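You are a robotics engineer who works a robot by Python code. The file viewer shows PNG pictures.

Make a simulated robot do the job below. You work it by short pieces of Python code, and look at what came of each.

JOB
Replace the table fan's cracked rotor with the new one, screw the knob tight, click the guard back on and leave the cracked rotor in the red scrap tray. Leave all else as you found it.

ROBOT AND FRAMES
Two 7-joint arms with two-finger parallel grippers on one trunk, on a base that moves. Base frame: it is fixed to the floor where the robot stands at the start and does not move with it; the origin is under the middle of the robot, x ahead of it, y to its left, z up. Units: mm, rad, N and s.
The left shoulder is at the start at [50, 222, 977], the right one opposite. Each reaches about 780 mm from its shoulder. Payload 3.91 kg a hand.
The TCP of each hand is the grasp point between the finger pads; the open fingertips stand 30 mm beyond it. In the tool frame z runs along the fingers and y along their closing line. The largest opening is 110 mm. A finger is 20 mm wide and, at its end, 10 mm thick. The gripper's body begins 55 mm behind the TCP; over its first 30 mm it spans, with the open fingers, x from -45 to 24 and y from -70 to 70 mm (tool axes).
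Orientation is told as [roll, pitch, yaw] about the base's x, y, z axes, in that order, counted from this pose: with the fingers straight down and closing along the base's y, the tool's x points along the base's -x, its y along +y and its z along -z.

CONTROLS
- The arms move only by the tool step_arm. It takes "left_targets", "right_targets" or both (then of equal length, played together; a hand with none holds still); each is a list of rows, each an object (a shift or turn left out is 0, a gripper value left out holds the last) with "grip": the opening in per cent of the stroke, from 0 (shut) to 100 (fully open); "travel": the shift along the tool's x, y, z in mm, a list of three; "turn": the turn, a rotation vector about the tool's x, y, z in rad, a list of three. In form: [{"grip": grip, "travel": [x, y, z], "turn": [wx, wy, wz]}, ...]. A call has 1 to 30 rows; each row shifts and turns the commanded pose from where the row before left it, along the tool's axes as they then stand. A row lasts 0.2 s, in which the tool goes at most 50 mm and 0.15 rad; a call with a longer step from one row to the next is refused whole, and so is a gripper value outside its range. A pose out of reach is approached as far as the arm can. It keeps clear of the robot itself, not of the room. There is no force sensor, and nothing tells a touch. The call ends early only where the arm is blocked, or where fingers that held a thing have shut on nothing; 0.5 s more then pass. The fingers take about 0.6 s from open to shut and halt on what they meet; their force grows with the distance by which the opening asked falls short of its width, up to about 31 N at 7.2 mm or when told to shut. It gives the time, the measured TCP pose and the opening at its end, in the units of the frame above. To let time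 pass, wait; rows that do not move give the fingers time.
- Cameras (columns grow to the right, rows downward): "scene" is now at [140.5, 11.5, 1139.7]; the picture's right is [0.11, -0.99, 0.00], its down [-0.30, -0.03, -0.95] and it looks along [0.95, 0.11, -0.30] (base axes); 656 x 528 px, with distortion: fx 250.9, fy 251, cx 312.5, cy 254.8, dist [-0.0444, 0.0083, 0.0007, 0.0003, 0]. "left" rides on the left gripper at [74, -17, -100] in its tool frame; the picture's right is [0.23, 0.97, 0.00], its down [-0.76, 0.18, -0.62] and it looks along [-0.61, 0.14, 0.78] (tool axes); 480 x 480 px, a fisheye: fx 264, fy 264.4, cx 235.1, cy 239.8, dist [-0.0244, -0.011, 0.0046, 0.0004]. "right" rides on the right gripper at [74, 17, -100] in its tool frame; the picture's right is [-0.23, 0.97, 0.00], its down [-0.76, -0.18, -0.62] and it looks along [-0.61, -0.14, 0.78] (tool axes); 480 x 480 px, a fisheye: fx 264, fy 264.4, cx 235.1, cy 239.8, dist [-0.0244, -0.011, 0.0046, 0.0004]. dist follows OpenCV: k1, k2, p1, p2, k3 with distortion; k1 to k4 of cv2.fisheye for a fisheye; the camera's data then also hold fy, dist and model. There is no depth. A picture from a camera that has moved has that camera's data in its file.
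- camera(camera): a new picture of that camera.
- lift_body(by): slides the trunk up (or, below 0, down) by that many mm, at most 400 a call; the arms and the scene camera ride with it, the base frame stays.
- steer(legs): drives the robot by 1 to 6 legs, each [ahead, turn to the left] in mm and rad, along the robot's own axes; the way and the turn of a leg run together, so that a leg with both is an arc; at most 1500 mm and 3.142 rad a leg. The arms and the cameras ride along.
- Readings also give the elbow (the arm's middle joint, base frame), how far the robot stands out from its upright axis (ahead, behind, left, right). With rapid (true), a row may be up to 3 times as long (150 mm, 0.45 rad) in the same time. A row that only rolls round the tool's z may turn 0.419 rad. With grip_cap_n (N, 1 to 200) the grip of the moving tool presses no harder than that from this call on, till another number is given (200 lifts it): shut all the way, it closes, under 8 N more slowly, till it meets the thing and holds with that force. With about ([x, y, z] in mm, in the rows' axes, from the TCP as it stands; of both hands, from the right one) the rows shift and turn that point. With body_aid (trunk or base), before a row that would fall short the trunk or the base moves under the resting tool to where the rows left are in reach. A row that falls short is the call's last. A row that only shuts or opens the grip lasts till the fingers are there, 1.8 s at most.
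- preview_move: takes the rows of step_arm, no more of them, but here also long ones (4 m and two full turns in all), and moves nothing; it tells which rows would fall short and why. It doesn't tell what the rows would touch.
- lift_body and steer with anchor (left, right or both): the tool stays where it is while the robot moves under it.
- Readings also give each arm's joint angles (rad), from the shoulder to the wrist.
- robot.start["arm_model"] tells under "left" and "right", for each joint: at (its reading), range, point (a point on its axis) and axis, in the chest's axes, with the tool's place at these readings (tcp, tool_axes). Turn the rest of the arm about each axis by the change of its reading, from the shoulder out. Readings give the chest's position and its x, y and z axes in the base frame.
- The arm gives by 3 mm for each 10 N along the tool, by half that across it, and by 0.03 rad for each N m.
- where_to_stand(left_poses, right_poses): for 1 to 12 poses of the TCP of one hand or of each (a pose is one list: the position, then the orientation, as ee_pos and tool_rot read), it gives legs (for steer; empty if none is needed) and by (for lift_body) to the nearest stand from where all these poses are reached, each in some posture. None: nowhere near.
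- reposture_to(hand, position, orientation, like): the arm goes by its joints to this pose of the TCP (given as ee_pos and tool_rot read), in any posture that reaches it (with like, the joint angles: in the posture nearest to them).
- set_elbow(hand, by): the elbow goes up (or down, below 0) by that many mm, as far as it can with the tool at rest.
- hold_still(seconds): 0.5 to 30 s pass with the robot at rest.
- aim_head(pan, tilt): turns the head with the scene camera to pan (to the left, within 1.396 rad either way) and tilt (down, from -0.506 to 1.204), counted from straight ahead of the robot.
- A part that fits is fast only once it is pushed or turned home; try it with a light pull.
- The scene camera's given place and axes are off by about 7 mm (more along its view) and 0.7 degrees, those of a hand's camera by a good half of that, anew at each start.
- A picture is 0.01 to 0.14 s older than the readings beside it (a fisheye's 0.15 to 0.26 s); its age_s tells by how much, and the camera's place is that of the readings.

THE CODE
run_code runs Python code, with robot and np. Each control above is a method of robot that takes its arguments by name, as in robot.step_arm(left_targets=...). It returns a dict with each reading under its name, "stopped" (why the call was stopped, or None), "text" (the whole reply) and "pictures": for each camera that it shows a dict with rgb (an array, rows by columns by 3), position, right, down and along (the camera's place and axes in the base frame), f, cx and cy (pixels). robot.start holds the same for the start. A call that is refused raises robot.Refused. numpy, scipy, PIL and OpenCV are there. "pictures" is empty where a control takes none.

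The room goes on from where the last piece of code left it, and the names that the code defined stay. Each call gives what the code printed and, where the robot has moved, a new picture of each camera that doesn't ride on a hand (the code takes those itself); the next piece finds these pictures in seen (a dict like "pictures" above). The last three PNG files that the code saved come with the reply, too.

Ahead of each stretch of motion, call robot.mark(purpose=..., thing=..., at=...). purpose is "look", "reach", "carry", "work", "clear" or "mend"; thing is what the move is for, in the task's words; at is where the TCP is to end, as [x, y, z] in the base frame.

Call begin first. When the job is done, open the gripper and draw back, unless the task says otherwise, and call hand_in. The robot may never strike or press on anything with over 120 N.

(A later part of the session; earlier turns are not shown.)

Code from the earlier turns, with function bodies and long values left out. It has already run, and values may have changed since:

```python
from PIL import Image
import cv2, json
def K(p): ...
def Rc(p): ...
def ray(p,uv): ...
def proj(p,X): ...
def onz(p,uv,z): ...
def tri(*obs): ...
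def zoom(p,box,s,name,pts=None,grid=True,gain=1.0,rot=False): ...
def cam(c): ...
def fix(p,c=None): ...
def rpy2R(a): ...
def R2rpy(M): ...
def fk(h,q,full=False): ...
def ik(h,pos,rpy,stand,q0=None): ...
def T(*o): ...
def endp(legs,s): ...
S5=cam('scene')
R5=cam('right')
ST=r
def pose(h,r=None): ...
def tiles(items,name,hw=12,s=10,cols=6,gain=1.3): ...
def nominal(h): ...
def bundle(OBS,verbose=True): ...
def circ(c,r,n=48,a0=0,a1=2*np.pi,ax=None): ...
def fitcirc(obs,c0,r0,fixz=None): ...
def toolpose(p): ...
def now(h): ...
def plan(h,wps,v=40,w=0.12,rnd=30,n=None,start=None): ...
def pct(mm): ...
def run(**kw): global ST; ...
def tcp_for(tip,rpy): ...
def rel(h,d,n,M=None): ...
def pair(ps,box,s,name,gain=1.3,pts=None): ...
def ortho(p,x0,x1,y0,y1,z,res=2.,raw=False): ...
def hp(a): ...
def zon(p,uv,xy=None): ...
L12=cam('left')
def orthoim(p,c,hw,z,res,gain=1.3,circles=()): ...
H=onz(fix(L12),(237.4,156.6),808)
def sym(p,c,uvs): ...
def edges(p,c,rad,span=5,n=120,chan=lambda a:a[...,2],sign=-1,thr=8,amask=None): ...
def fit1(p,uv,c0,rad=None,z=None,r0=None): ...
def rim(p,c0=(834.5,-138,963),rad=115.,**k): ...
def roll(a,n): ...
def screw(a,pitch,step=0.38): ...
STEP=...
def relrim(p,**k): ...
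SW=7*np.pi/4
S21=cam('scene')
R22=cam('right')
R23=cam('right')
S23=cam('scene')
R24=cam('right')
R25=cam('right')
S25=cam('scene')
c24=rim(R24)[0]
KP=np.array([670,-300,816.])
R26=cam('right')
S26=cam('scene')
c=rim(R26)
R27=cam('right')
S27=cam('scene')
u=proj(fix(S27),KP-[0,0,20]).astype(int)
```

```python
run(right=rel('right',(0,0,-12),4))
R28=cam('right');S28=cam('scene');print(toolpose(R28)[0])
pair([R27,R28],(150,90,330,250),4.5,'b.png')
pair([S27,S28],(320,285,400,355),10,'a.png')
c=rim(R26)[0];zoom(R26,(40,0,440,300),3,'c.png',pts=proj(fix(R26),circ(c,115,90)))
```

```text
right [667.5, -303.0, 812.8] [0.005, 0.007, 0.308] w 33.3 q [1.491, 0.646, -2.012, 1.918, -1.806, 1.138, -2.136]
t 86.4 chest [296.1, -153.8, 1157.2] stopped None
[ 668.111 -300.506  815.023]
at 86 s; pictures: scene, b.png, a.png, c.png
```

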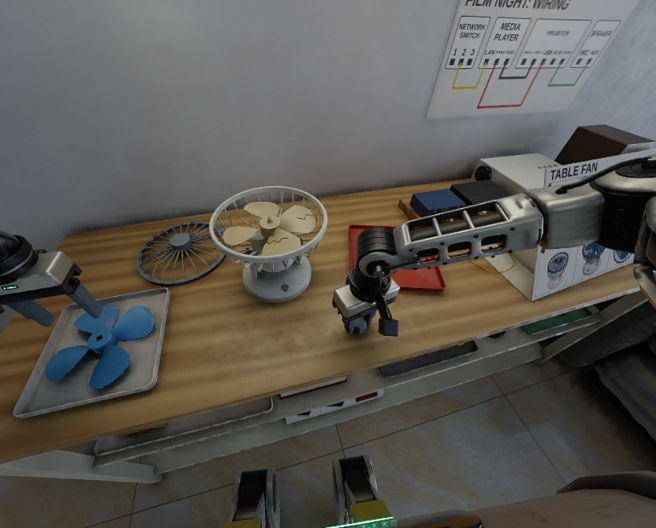

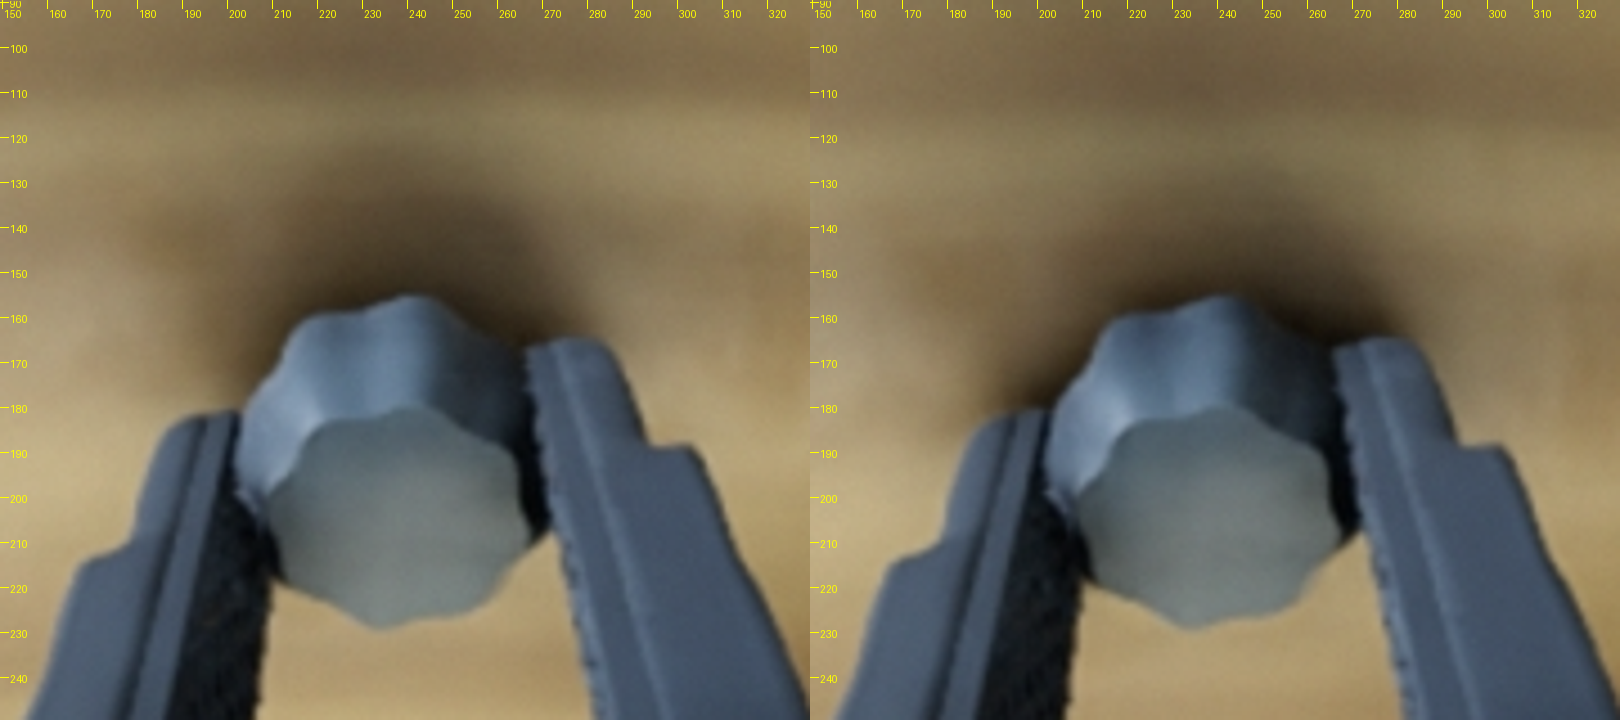

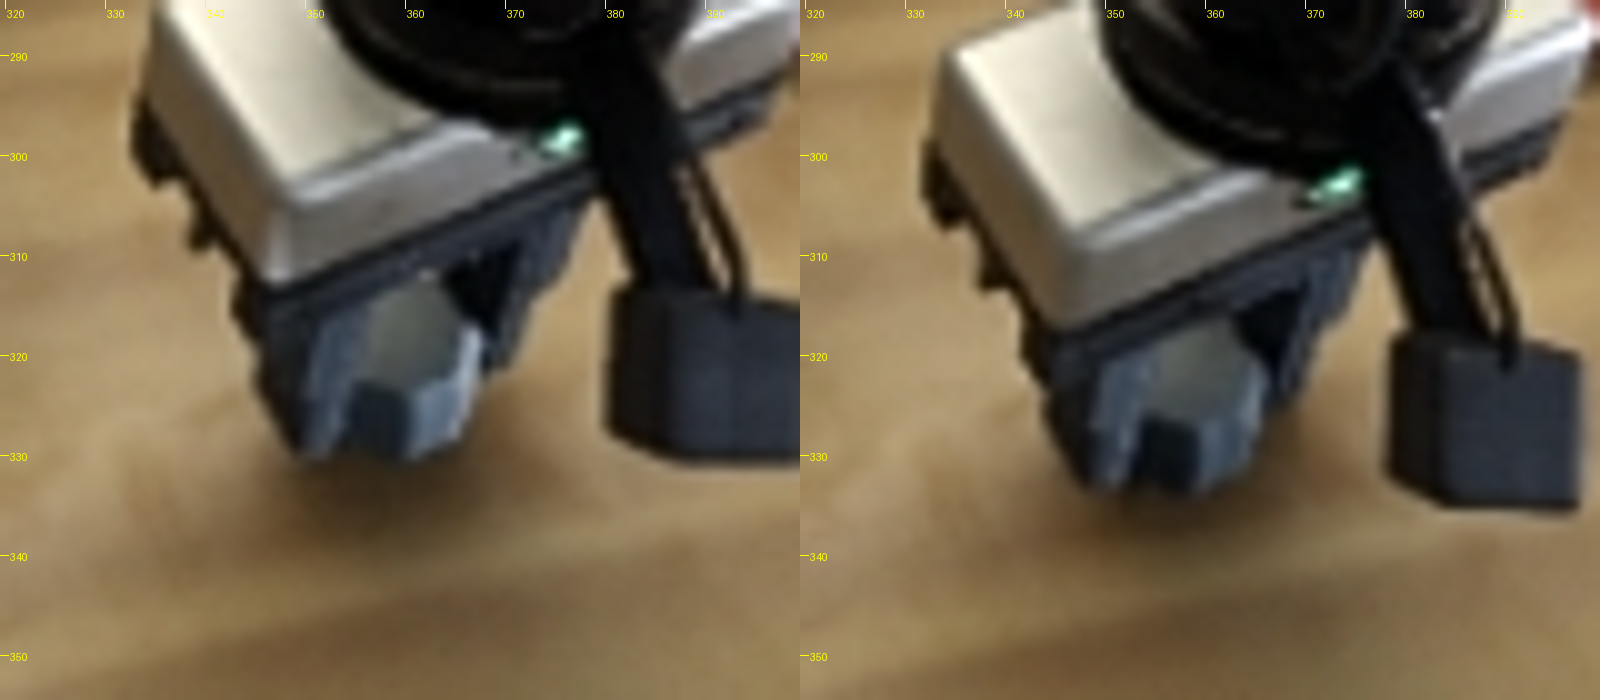

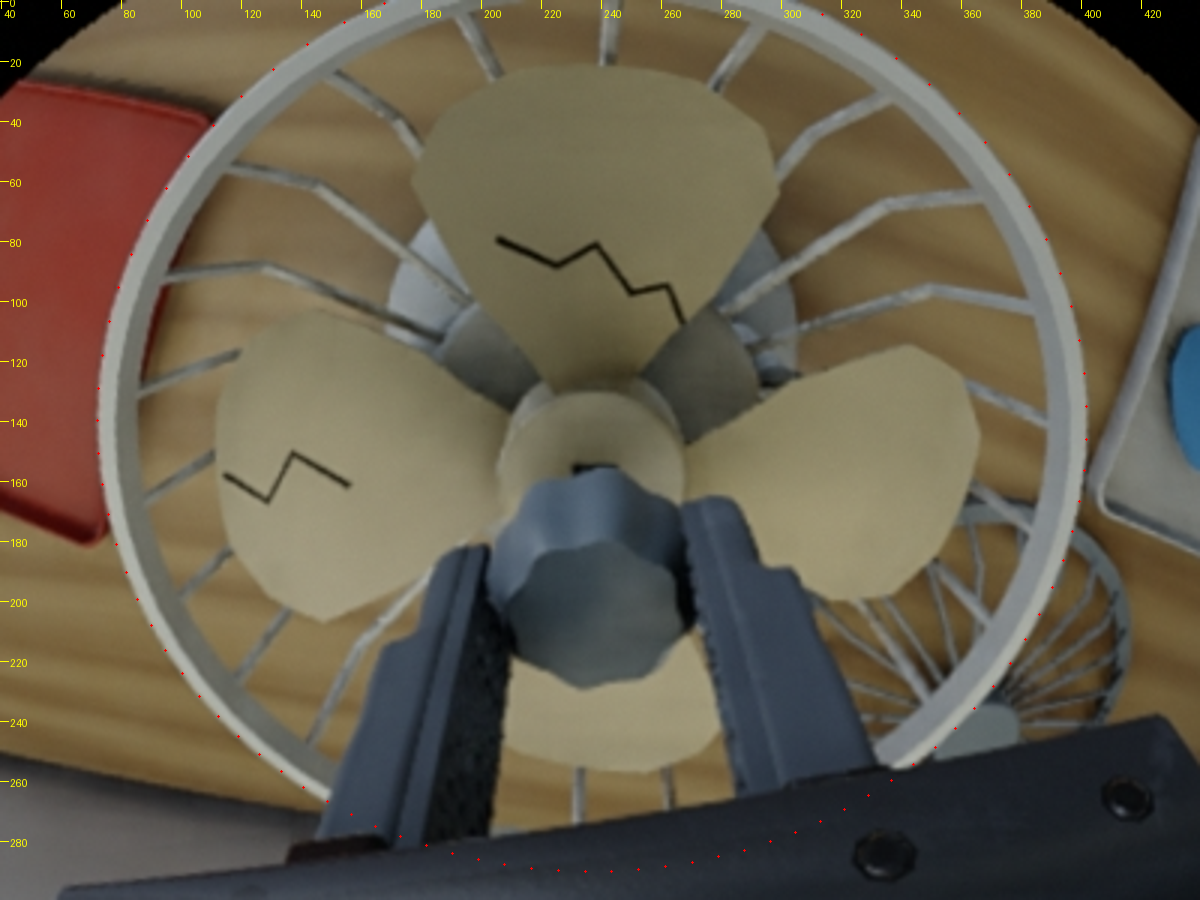

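```python
import time
def cams(*cs):
    time.sleep(0.4); return [cam(c) for c in cs]
R28,=cams('right')
run(right=rel('right',(0,0,-2.5),2)+[{}])
R29,=cams('right');print(toolpose(R29)[0],R29['age_s'])
robot.mark(purpose='clear',thing='knob',at=list(KP))
run(right=[{'grip':pct(58)}])
R30,S30=cams('right','scene');KPP=toolpose(R30);print(KPP[0],R2rpy(KPP[1]))
pair([R28,R29,R30],(170,110,310,250),4,'b.png')
```

```text
right [667.5, -302.9, 812.3] [0.001, 0.004, 0.309] w 33.3 q [1.491, 0.644, -2.012, 1.916, -1.81, 1.138, -2.133]
t 87.2 chest [295.8, -153.7, 1157.3] stopped None
[ 667.326 -301.926  813.989] 0.178
right [667.9, -301.1, 810.5] [-0.001, 0.004, 0.309] w 58.6 q [1.487, 0.642, -2.014, 1.915, -1.815, 1.134, -2.131]
t 87.8 chest [296.1, -153.8, 1157.1] stopped None
[ 669.371 -299.814  811.505] [0.001 0.002 0.309]
at 88 s; pictures: scene, b.png
```

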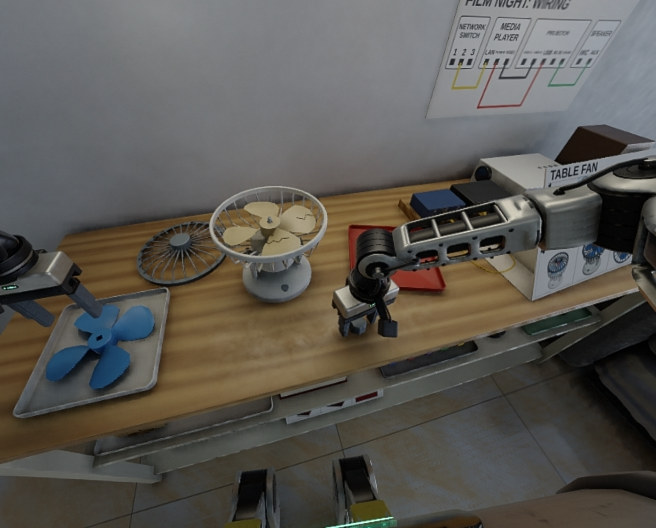

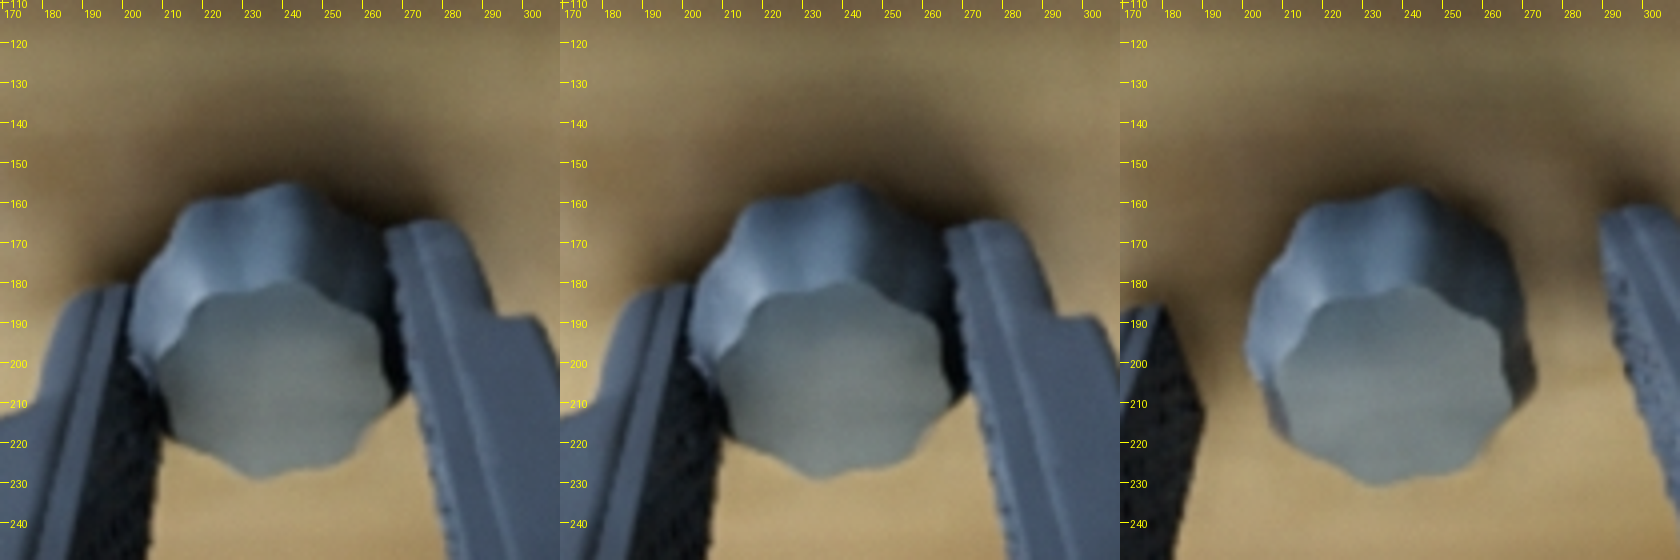

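```python
OY=np.radians(-16)
robot.mark(purpose='reach',thing='cracked rotor',at=[834.8,-137.7,967])
rows=plan('right',[((669,-300,1040),(0,0,0.05)),((834.8,-137.7,1040),(0,0,OY)),((834.8,-137.7,1000),(0,0,OY))],v=38,rnd=28)
run(right=rows+[{}])
R31,S31=cams('right','scene');print(relrim(R31),R2rpy(toolpose(R31)[1]))
c31=rim(R31)[0]
zoom(R31,(60,0,420,300),3.5,'a.png')
Image.fromarray(np.hstack([orthoim(R31,c31,32,z+c31[2]-963,.08,circles=(rad,)) for z,rad in((948,21.5),(958,4))])).save('b.png')
```

```text
right [834.6, -138.7, 999.6] [-0.003, 0.005, -0.287] w 58.6 q [1.728, -0.063, -1.775, 0.857, -1.307, 1.52, -1.984]
t 91.5 chest [297.3, -153.5, 1157.8] stopped None
('tcp', array([ 834.7, -140.1, 1000.5]), 'rim', array([ 834.5, -139.5,  962.6]), 'in tool', array([ 0.12,  0.63, 37.89]), 65) [-0.003  0.005 -0.285]
at 92 s; pictures: scene, a.png, b.png
```

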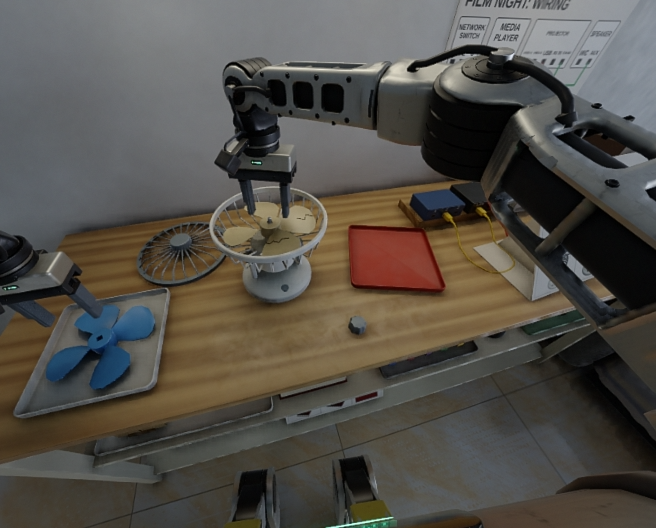

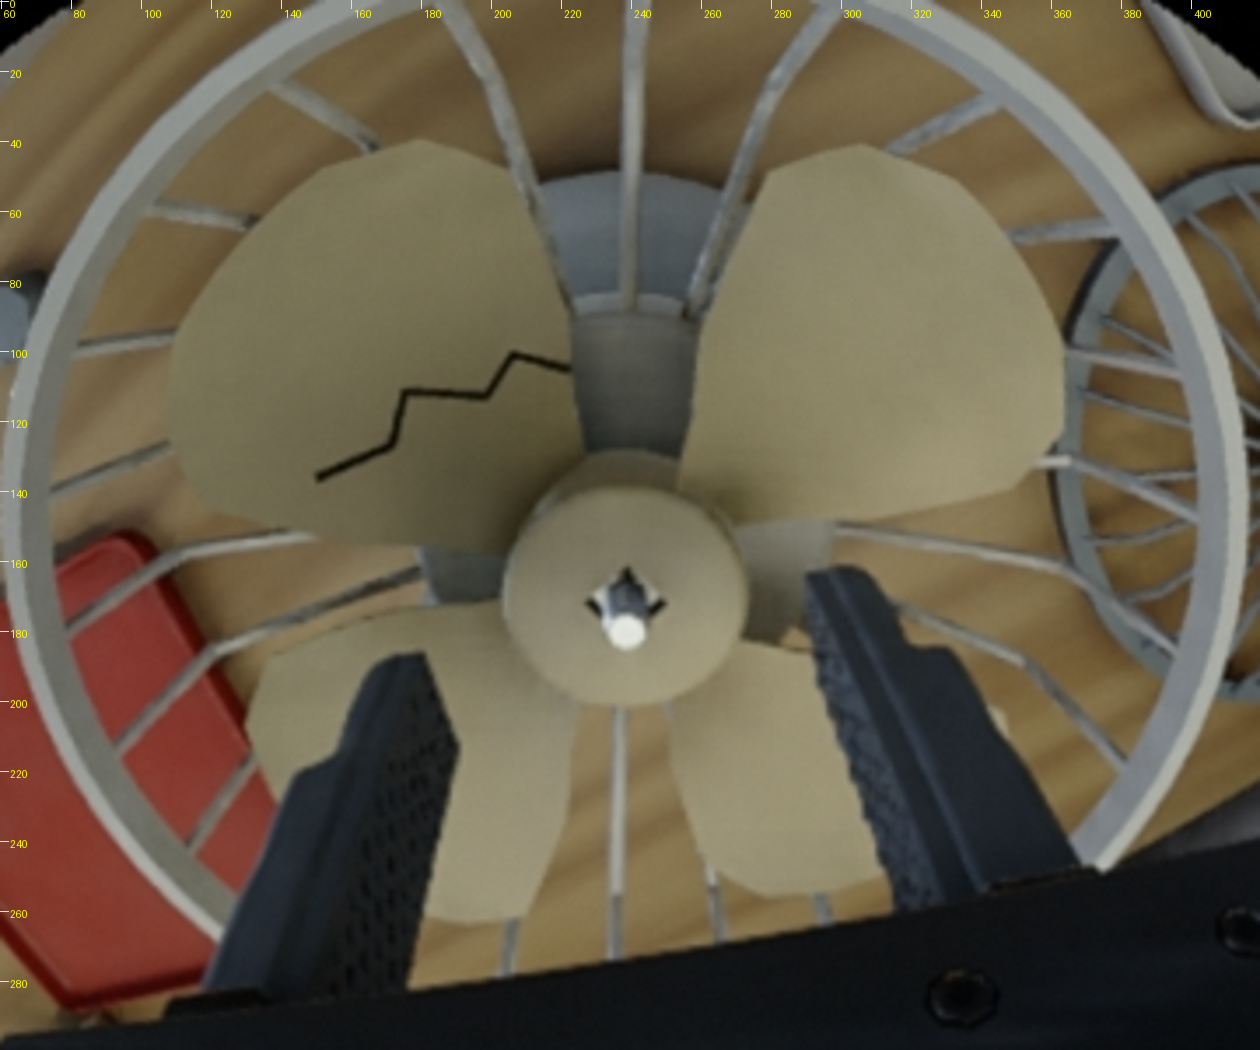

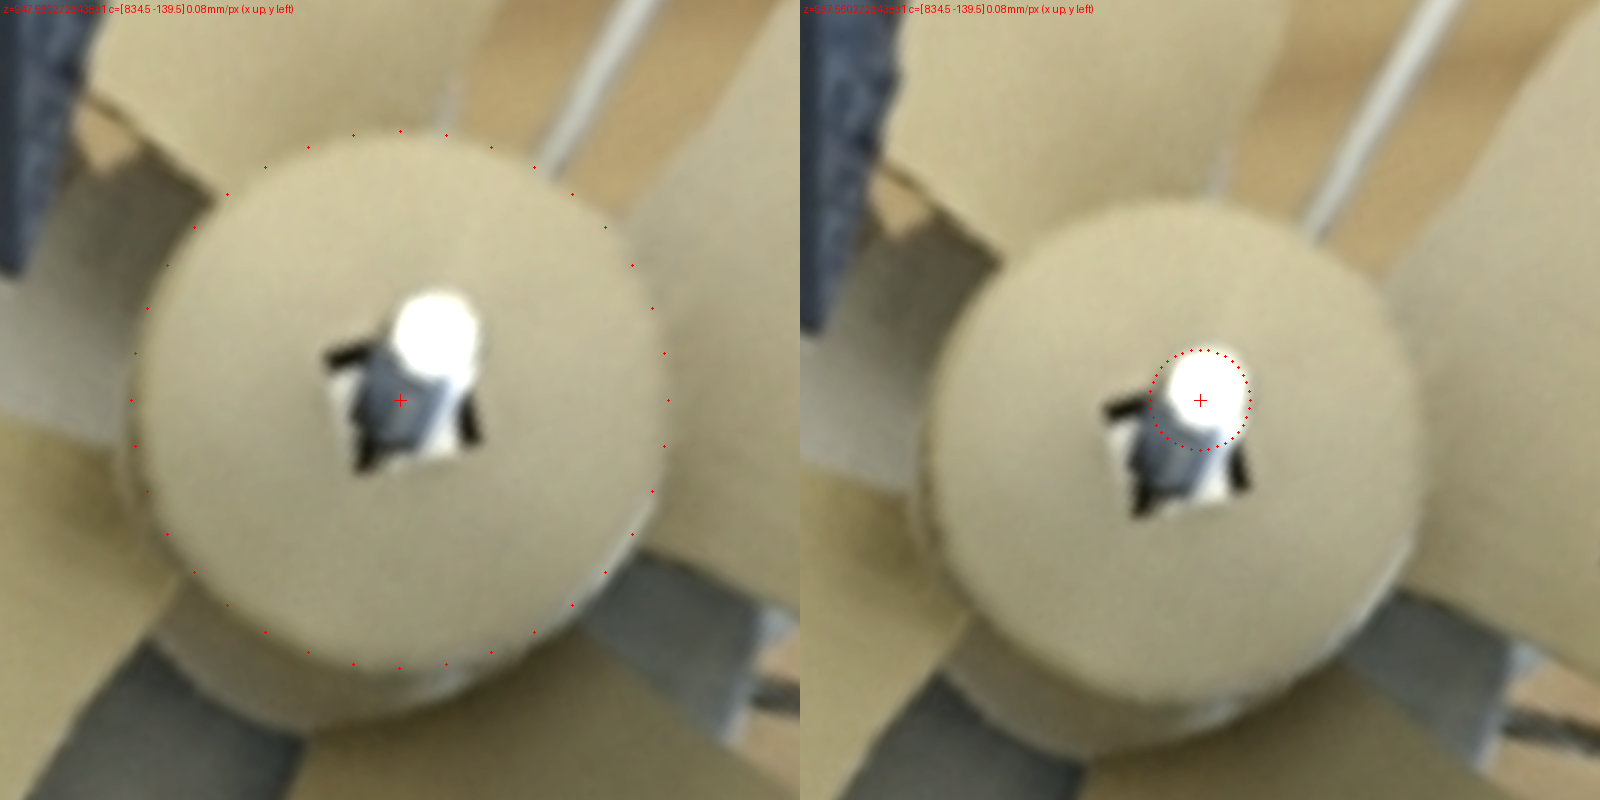

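```python
zt=c31[2]-15
sq=onz(fix(R31),[(226.8,171.3),(238.8,161.3),(250.2,171.8)],zt)-[c31[0],c31[1],zt]; print(sq,np.degrees(np.arctan2(*(sq[2]-sq[0])[[1,0]])))
print('high',sym(R31,np.r_[c31[:2],zt],[(118,143),(208,262),None,(279,49)]))
OG=np.array([c31[0],c31[1],c31[2]+3.3])
rows=plan('right',[(OG,(0,0,OY))],v=18); rows[0]['grip']=pct(55)
run(right=rows+[{},{'grip':0},{}])
R32,S32=cams('right','scene');print(relrim(R32))
if 40<ST['right_grip_width']<45:
    robot.mark(purpose='work',thing='cracked rotor',at=list(OG+[0,0,14]))
    run(right=rel('right',(0,0,14),5)+[{}])
R33,S33=cams('right','scene');print(relrim(R33))
pair([S32,S33],(195,150,340,315),5,'a.png')
pair([R32,R33],(60,0,420,300),2.3,'b.png')
```

```text
[[-3.643 -6.212  0.   ]
 [-5.944  3.465  0.   ]
 [ 3.598  6.252  0.   ]] 59.840766445536104
high [  79.5 -135.4   -1.5    1.6]
right [835.0, -139.5, 966.2] [-0.001, -0.009, -0.281] w 42.4 q [1.676, -0.056, -1.801, 0.88, -1.347, 1.454, -1.972]
t 93.7 chest [297.4, -153.4, 1157.8] stopped None
('tcp', array([ 836.6, -138.9,  966.5]), 'rim', array([ 836.1, -138.3,  961.9]), 'in tool', array([0.69, 0.45, 4.59]), 54)
right [835.0, -140.3, 975.7] [0.006, -0.006, -0.278] w 42.4 q [1.693, -0.049, -1.789, 0.89, -1.339, 1.466, -1.972]
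t 94.9 chest [297.1, -155.4, 1157.5] stopped None
('tcp', array([ 836.6, -139.1,  977.5]), 'rim', array([ 835.9, -138.5,  964. ]), 'in tool', array([ 1.02,  0.38, 13.47]), 57)
at 95 s; pictures: scene, a.png, b.png
```

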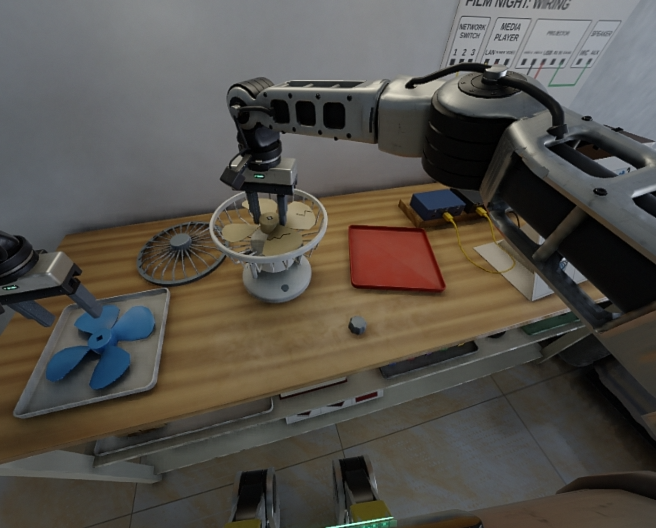

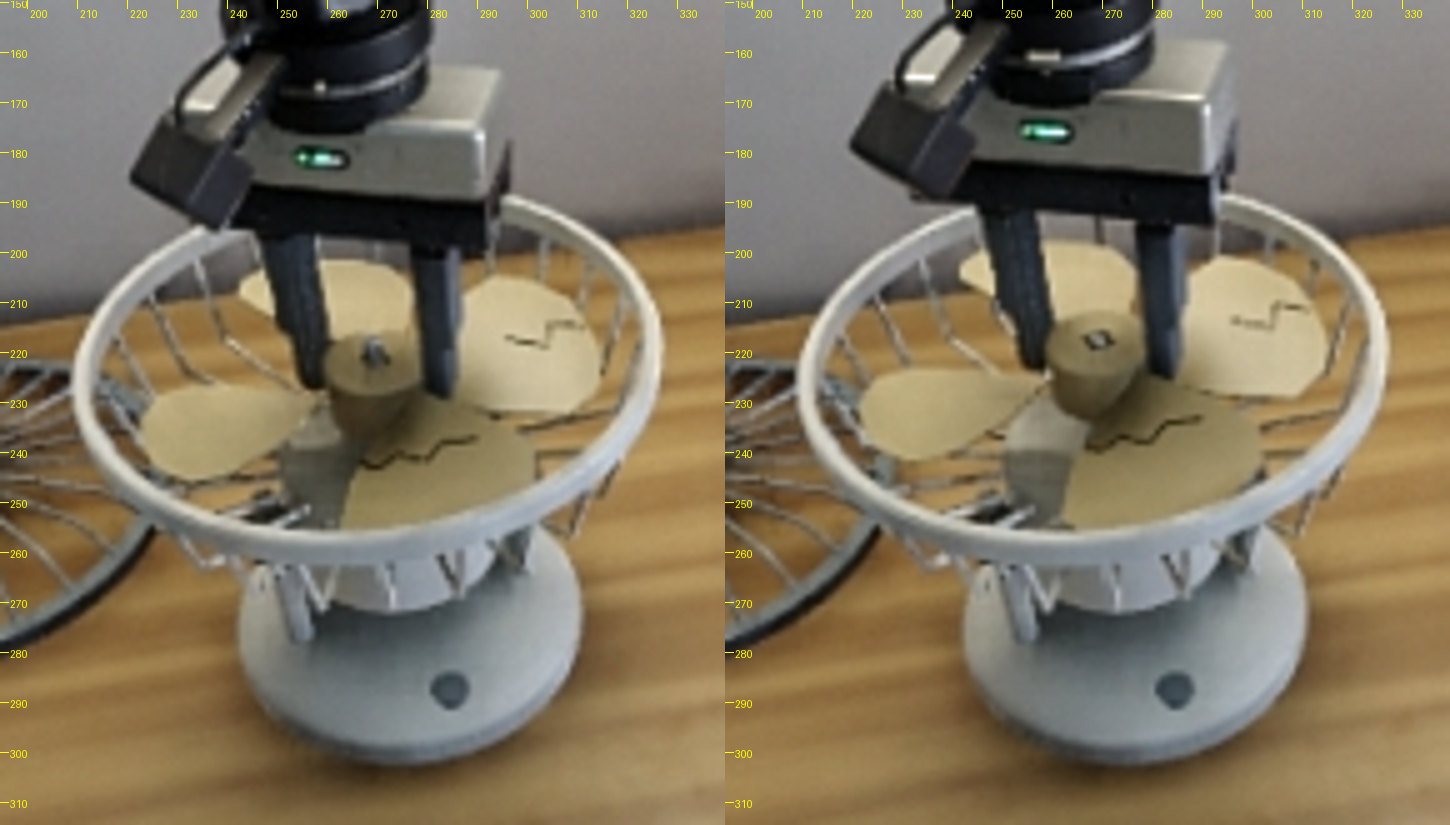

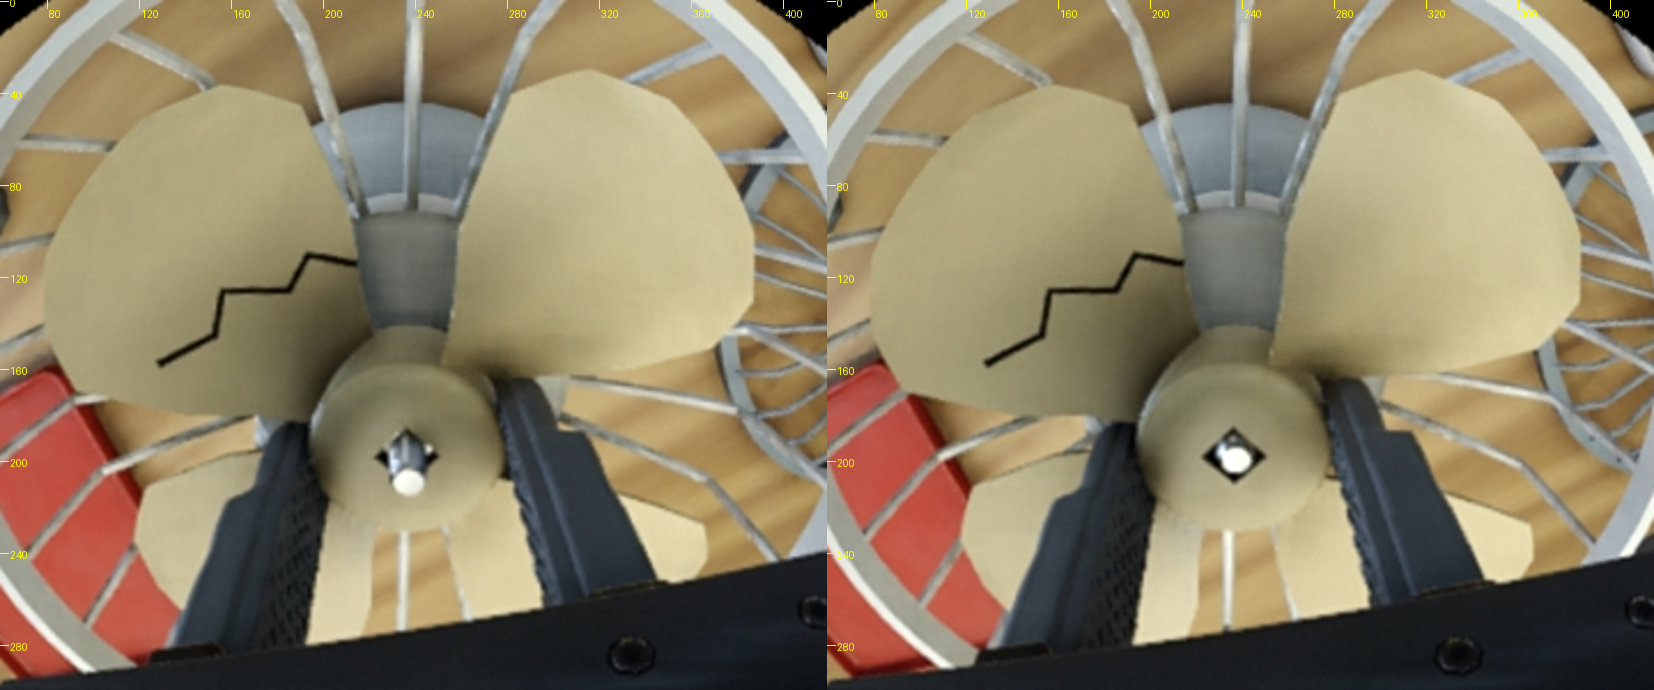

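```python
def shift(a,b,box):
    x0,y0,x1,y1=box
    A=a['rgb'][y0:y1,x0:x1].astype(np.float32).mean(2);B=b['rgb'][y0:y1,x0:x1].astype(np.float32).mean(2)
    W=np.eye(2,3,dtype=np.float32); cc,W=cv2.findTransformECC(A,B,W,cv2.MOTION_TRANSLATION,(3,100,1e-6),None,3); return W[:,2].round(2),round(cc,3)
for a,b in ((S31,S32),(S32,S33),(S5,S33)):
    print('base',shift(a,b,(238,275,315,306)),'rim',shift(a,b,(205,246,330,272)),'tray',shift(a,b,(340,215,450,300)))
print(relrim(cam('right')))
c=rim(R33)[0];t,M=toolpose(R33);zt=t[2]-19.6
sq=onz(fix(R33),[(222.5,197.5),(236.2,185),(250.3,197.5),(236.6,210)],zt); m=sq.mean(0);print(m,c,np.degrees(np.arctan2((sq-m)[:,1],(sq-m)[:,0]))%90-45)
pair([R31,R32,R33],(210,155,265,225),10,'b.png')
```

```text
base (array([0.05, 0.08], dtype=float32), 0.997) rim (array([0.17, 0.12], dtype=float32), 0.98) tray (array([0.02, 0.02], dtype=float32), 0.999)
base (array([ 0.01, -0.01], dtype=float32), 0.998) rim (array([-0.01, -0.  ], dtype=float32), 0.987) tray (array([ 0.14, -0.02], dtype=float32), 0.998)
base (array([0.18, 0.07], dtype=float32), 0.99) rim (array([0.24, 1.12], dtype=float32), 0.561) tray (array([0.07, 0.19], dtype=float32), 0.992)
('tcp', array([ 836.6, -139.1,  977.5]), 'rim', array([ 835.9, -138.5,  964. ]), 'in tool', array([ 1.03,  0.37, 13.48]), 57)
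[ 835.918 -139.502  957.904] [ 835.879 -138.457  964.021] [15.296 17.313 17.127 17.284]
at 95 s; pictures: b.png
```

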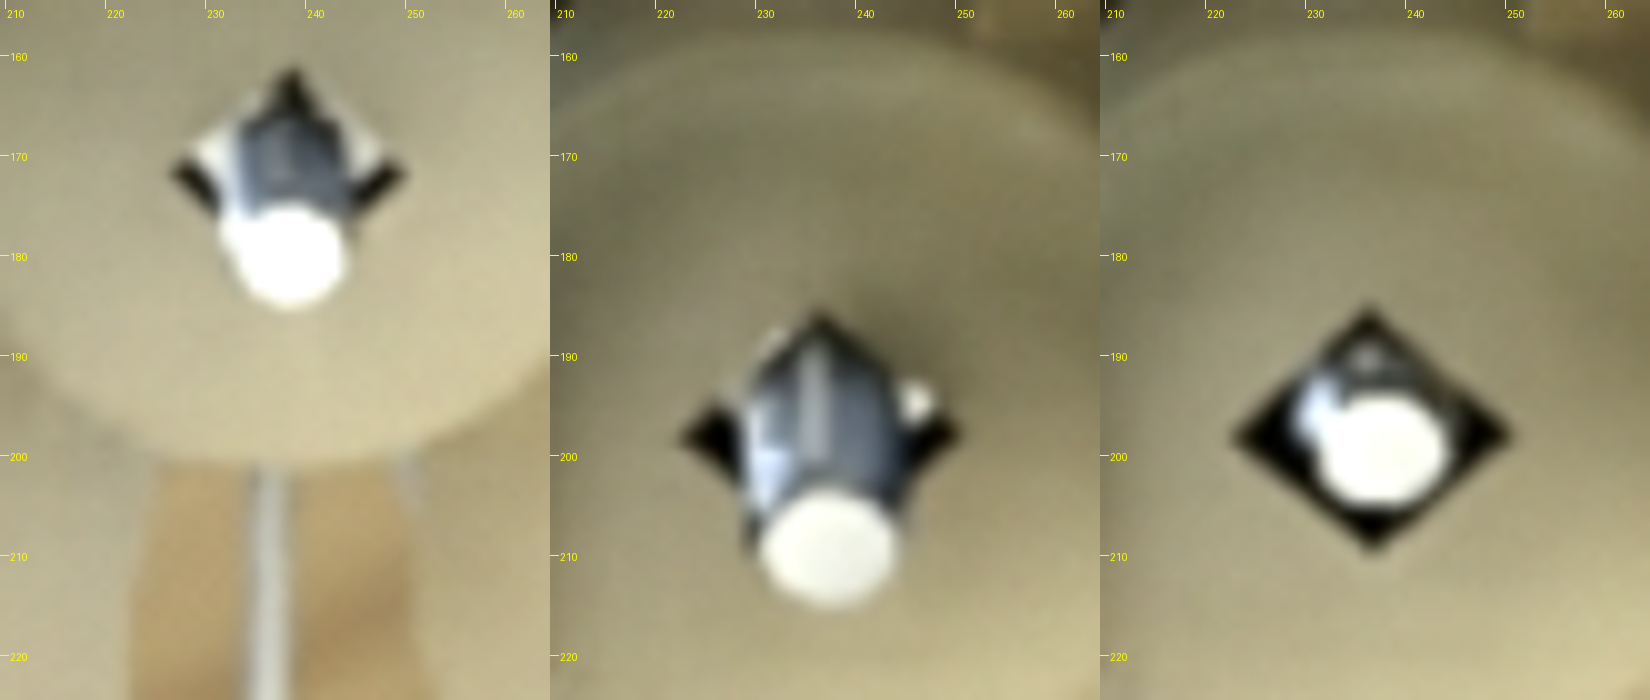

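```python
robot.mark(purpose='work',thing='cracked rotor',at=[835.5,-139,1018])
rows=rel('right',(0,0.7,4),1)+rel('right',(0,0,34),7)
rows[0]['turn']=[0,0,0.025]
run(right=rows+[{}])
R34,S34=cams('right','scene');print(relrim(R34))
print('base',shift(S33,S34,(238,275,315,306)))
pair([S33,S34],(195,150,340,315),5,'a.png')
pair([R33,R34],(60,0,420,300),2.3,'b.png')
RT=onz(fix(R5),[(172,160),(282,154),(278,243.5),(186,247)],794);print(RT,RT.mean(0),np.linalg.norm(np.diff(RT,axis=0),axis=1))
RT2=onz(fix(S5),[(445,288.5),(351,284),(348.3,224.7),(423,227.5)],794);print(RT2,RT2.mean(0))
```

```text
right [833.7, -137.0, 1017.0] [0.003, 0.003, -0.305] w 42.4 q [1.756, -0.059, -1.752, 0.855, -1.304, 1.546, -1.965]
t 96.8 chest [296.7, -153.8, 1156.2] stopped None
('tcp', array([ 835.6, -138.5, 1019.7]), 'rim', array([ 834.9, -138.9,  967. ]), 'in tool', array([ 0.66, -0.68, 52.7 ]), 68)
base (array([ 0.03, -0.09], dtype=float32), 0.991)
[[ 723.307 -526.653  794.   ]
 [ 764.628 -312.88   794.   ]
 [ 988.009 -355.603  794.   ]
 [ 944.913 -576.307  794.   ]] [ 855.214 -442.861  794.   ] [217.729 227.43  224.872]
[[ 726.838 -531.243  794.   ]
 [ 768.992 -312.795  794.   ]
 [ 986.55  -357.498  794.   ]
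 [ 947.061 -577.084  794.   ]] [ 857.36  -444.655  794.   ]
at 97 s; pictures: scene, a.png, b.png
```

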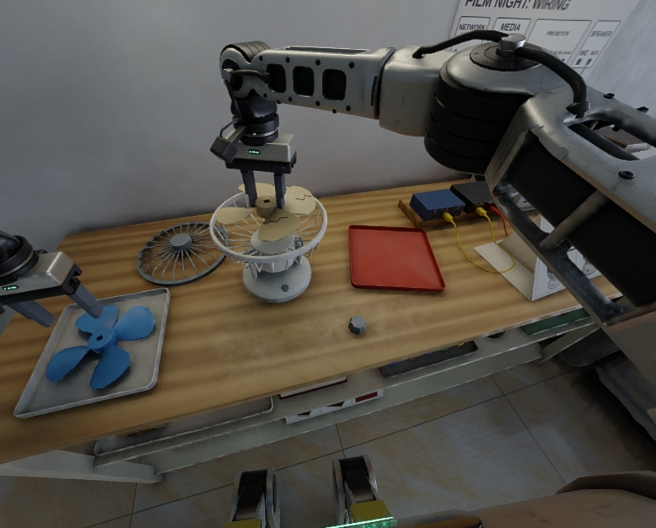

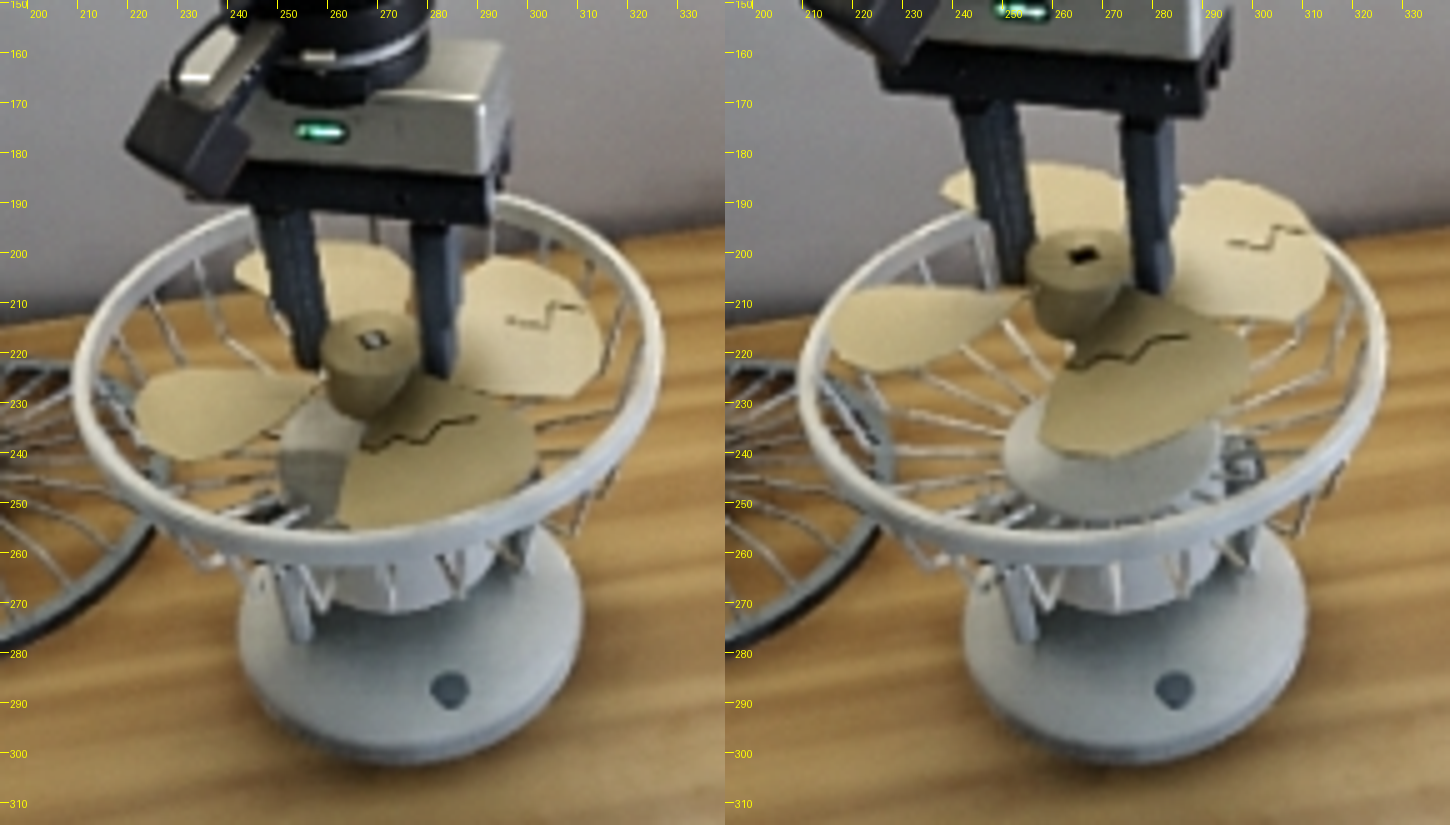

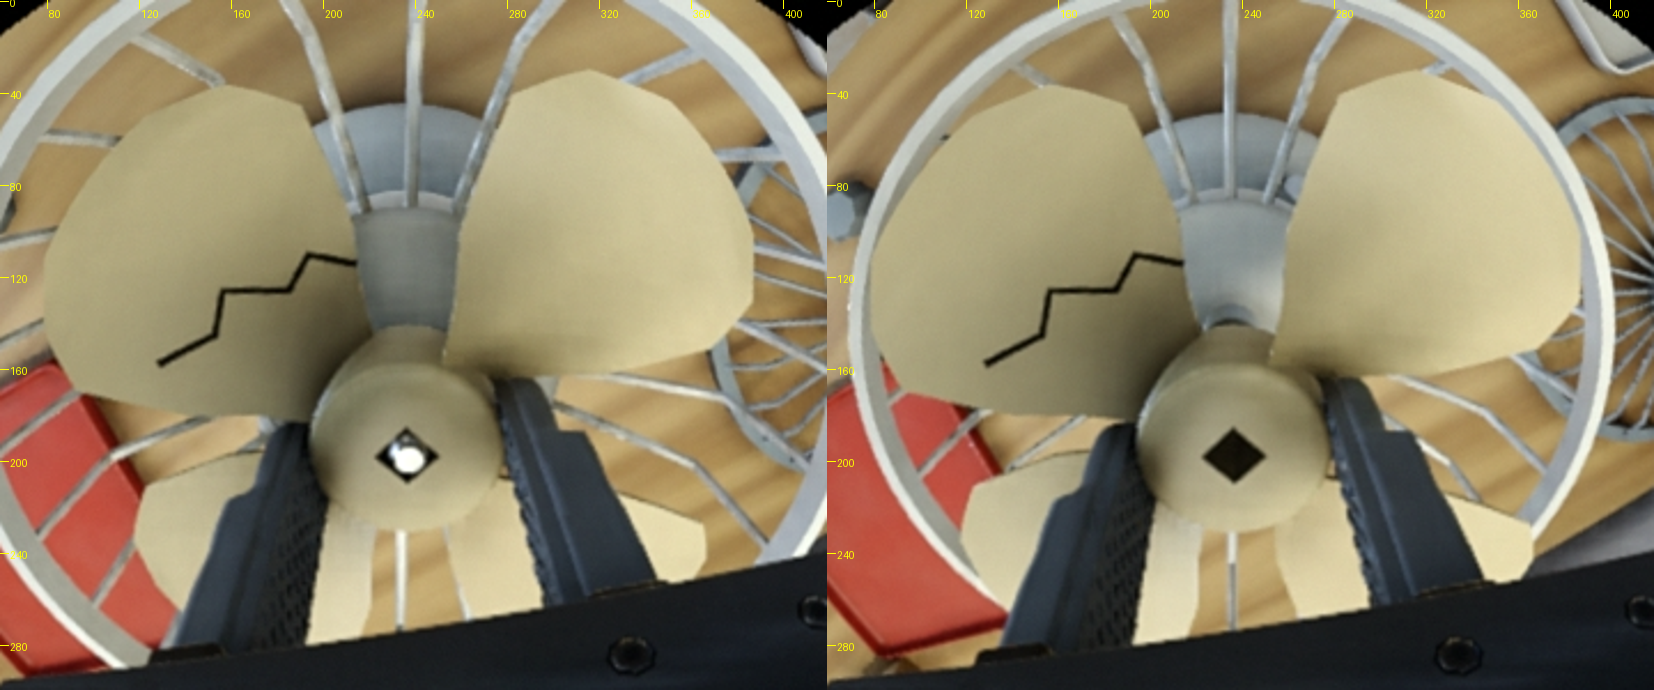

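```python
print(relrim(cam('right')))
RP=np.array([856,-444,827.])
robot.mark(purpose='carry',thing='cracked rotor',at=list(RP))
o=(0,0,-0.3)
rows=plan('right',[((835.6,-138.5,1055),o),((856,-444,1055),o),(RP+[0,0,7],o)],v=38,rnd=28)
rows+=rel('right',(0,0,-7),3,rpy2R(o))+[{}]
print(robot.preview_move(right_targets=rows)['text'])
run(right=rows)
R35,S35,L35=cams('right','scene','left');print(toolpose(R35)[0])
pair([R34,R35],(0,0,480,320),1.8,'b.png')
zoom(S35,(240,195,305,260),14,'a.png',gain=1.3)
```

```text
('tcp', array([ 835.6, -138.5, 1019.7]), 'rim', array([ 834.9, -138.9,  967. ]), 'in tool', array([ 0.65, -0.68, 52.7 ]), 68)
every row is in reach
right [855.8, -444.7, 827.4] [-0.005, -0.003, -0.305] w 42.4 q [1.442, 0.564, -1.868, 0.976, -1.459, 1.21, -2.45]
t 101.1 chest [297.0, -153.7, 1155.9] stopped None
[ 856.224 -445.178  828.183]
at 101 s; pictures: scene, b.png, a.png
```

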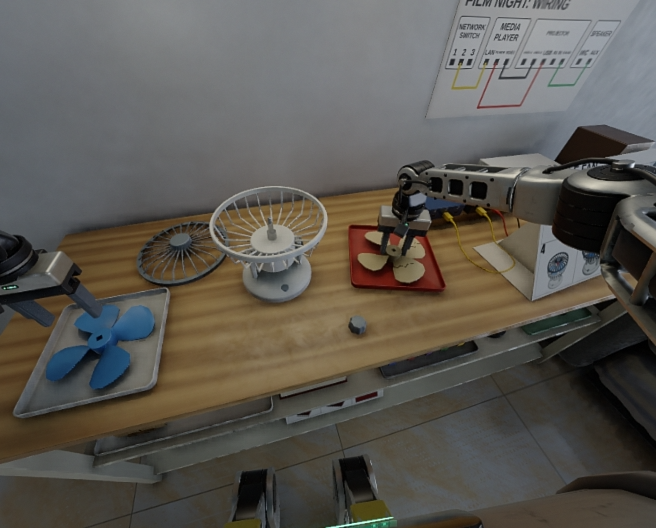

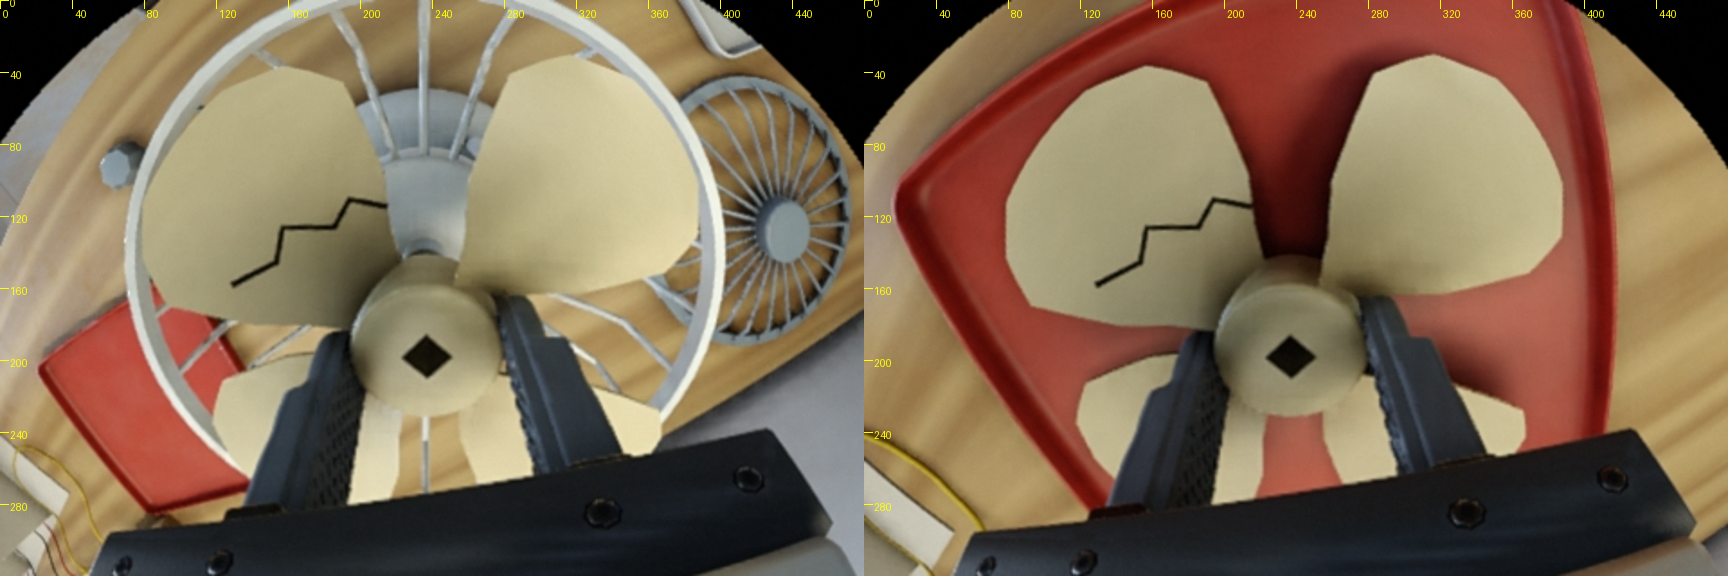

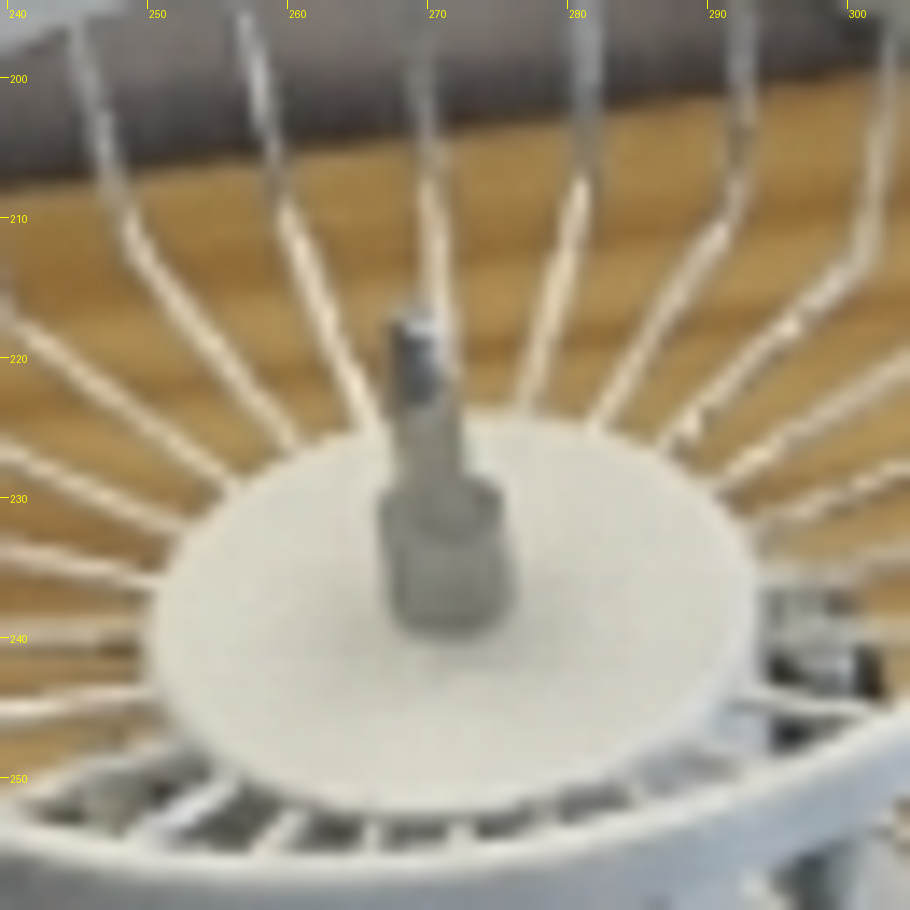

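```python
def hole(p,guess,z,thr=0.5):
    # dark square in the hub's top: centre, side angle (deg), side length
    res=.1;hw=12; o=ortho(p,guess[0]-hw,guess[0]+hw,guess[1]-hw,guess[1]+hw,z,res).astype(float).max(2)
    lo,hi=np.percentile(o,4),np.median(o); m=(o<lo+thr*(hi-lo)).astype(np.uint8)
    n,lab,stt,cen=cv2.connectedComponentsWithStats(m); k=1+np.argmax(stt[1:,4]); ys,xs=np.nonzero(lab==k)
    Xw=guess[0]+hw-ys*res;Yw=guess[1]+hw-xs*res; c=np.array([Xw.mean(),Yw.mean(),z]); w=((Xw-c[0])+1j*(Yw-c[1]))**4
    return c,np.degrees(np.angle(-w.sum()))/4,np.sqrt(len(xs))*res
Hc,Ha,Hs=hole(L35,H,807.5);print(Hc,Ha,Hs,hole(L12,H,807.5))
t,M=toolpose(R35);print(hole(R35,t,t[2]-19.6))
robot.mark(purpose='clear',thing='cracked rotor',at=[856,-444,890])
run(right=[{'grip':pct(56)}])
NY=np.radians(Ha+56.5-90)
robot.mark(purpose='reach',thing='new rotor',at=[Hc[0],Hc[1],828])
rr_=plan('right',[((856,-444,900),(0,0,-0.3)),((669.4,-299.8,900),(0,0,0.309)),((669.4,-299.8,865),(0,0,0.309))],v=38,rnd=25)
rl=plan('left',[((Hc[0],Hc[1],850),(0,0,NY))],n=len(rr_)); rl[2]['grip']=pct(56)
run(left=rl+[{}],right=rr_+[{}])
R36,S36,L36=cams('right','scene','left');print(toolpose(L36)[0],R2rpy(toolpose(L36)[1]))
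for z in (803,805.5,808): print(hole(L36,Hc,z),hole(L35,Hc,z))
zoom(L36,(60,0,420,300),3,'a.png')
zoom(S36,(330,205,470,345),6,'b.png',gain=1.3)
```

```text
[690.489 217.688 807.5  ] 31.03235386278618 9.49210198006743 (array([690.646, 217.442, 807.5  ]), np.float64(31.36849078262912), np.float64(9.453570753953239))
(array([ 855.593, -445.641,  808.583]), np.float64(16.44928712799788), np.float64(10.034440691936945))
right [854.4, -446.5, 825.9] [0.002, 0.0, -0.299] w 56.6 q [1.438, 0.567, -1.864, 0.977, -1.457, 1.206, -2.459]
t 101.7 chest [297.2, -153.9, 1155.8] stopped None
left [688.6, 217.6, 851.7] [-0.003, -0.004, -0.043] w 56.3 q [1.576, 1.311, -1.972, 1.84, -1.679, 1.185, -2.611]
right [669.2, -299.5, 860.2] [0.0, 0.003, 0.306] w 56.6 q [1.597, 0.674, -1.972, 1.993, -1.716, 1.215, -2.129]
t 104.7 chest [297.2, -153.9, 1156.2] stopped None
[689.136 217.874 849.779] [-0.002 -0.006 -0.044]
(array([693.218, 216.165, 803.   ]), np.float64(31.899899834082923), np.float64(9.896969233053118)) (array([692.033, 218.34 , 803.   ]), np.float64(30.83939367456845), np.float64(9.692780818733084))
(array([691.841, 215.919, 805.5  ]), np.float64(31.93737639527448), np.float64(9.764220398987316)) (array([691.174, 217.979, 805.5  ]), np.float64(30.99750754223584), np.float64(9.581231653602789))
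(array([690.467, 215.673, 808.   ]), np.float64(31.944722064858425), np.float64(9.630160954002795)) (array([690.319, 217.616, 808.   ]), np.float64(30.94564511353982), np.float64(9.463614531456784))
at 105 s; pictures: scene, a.png, b.png
```

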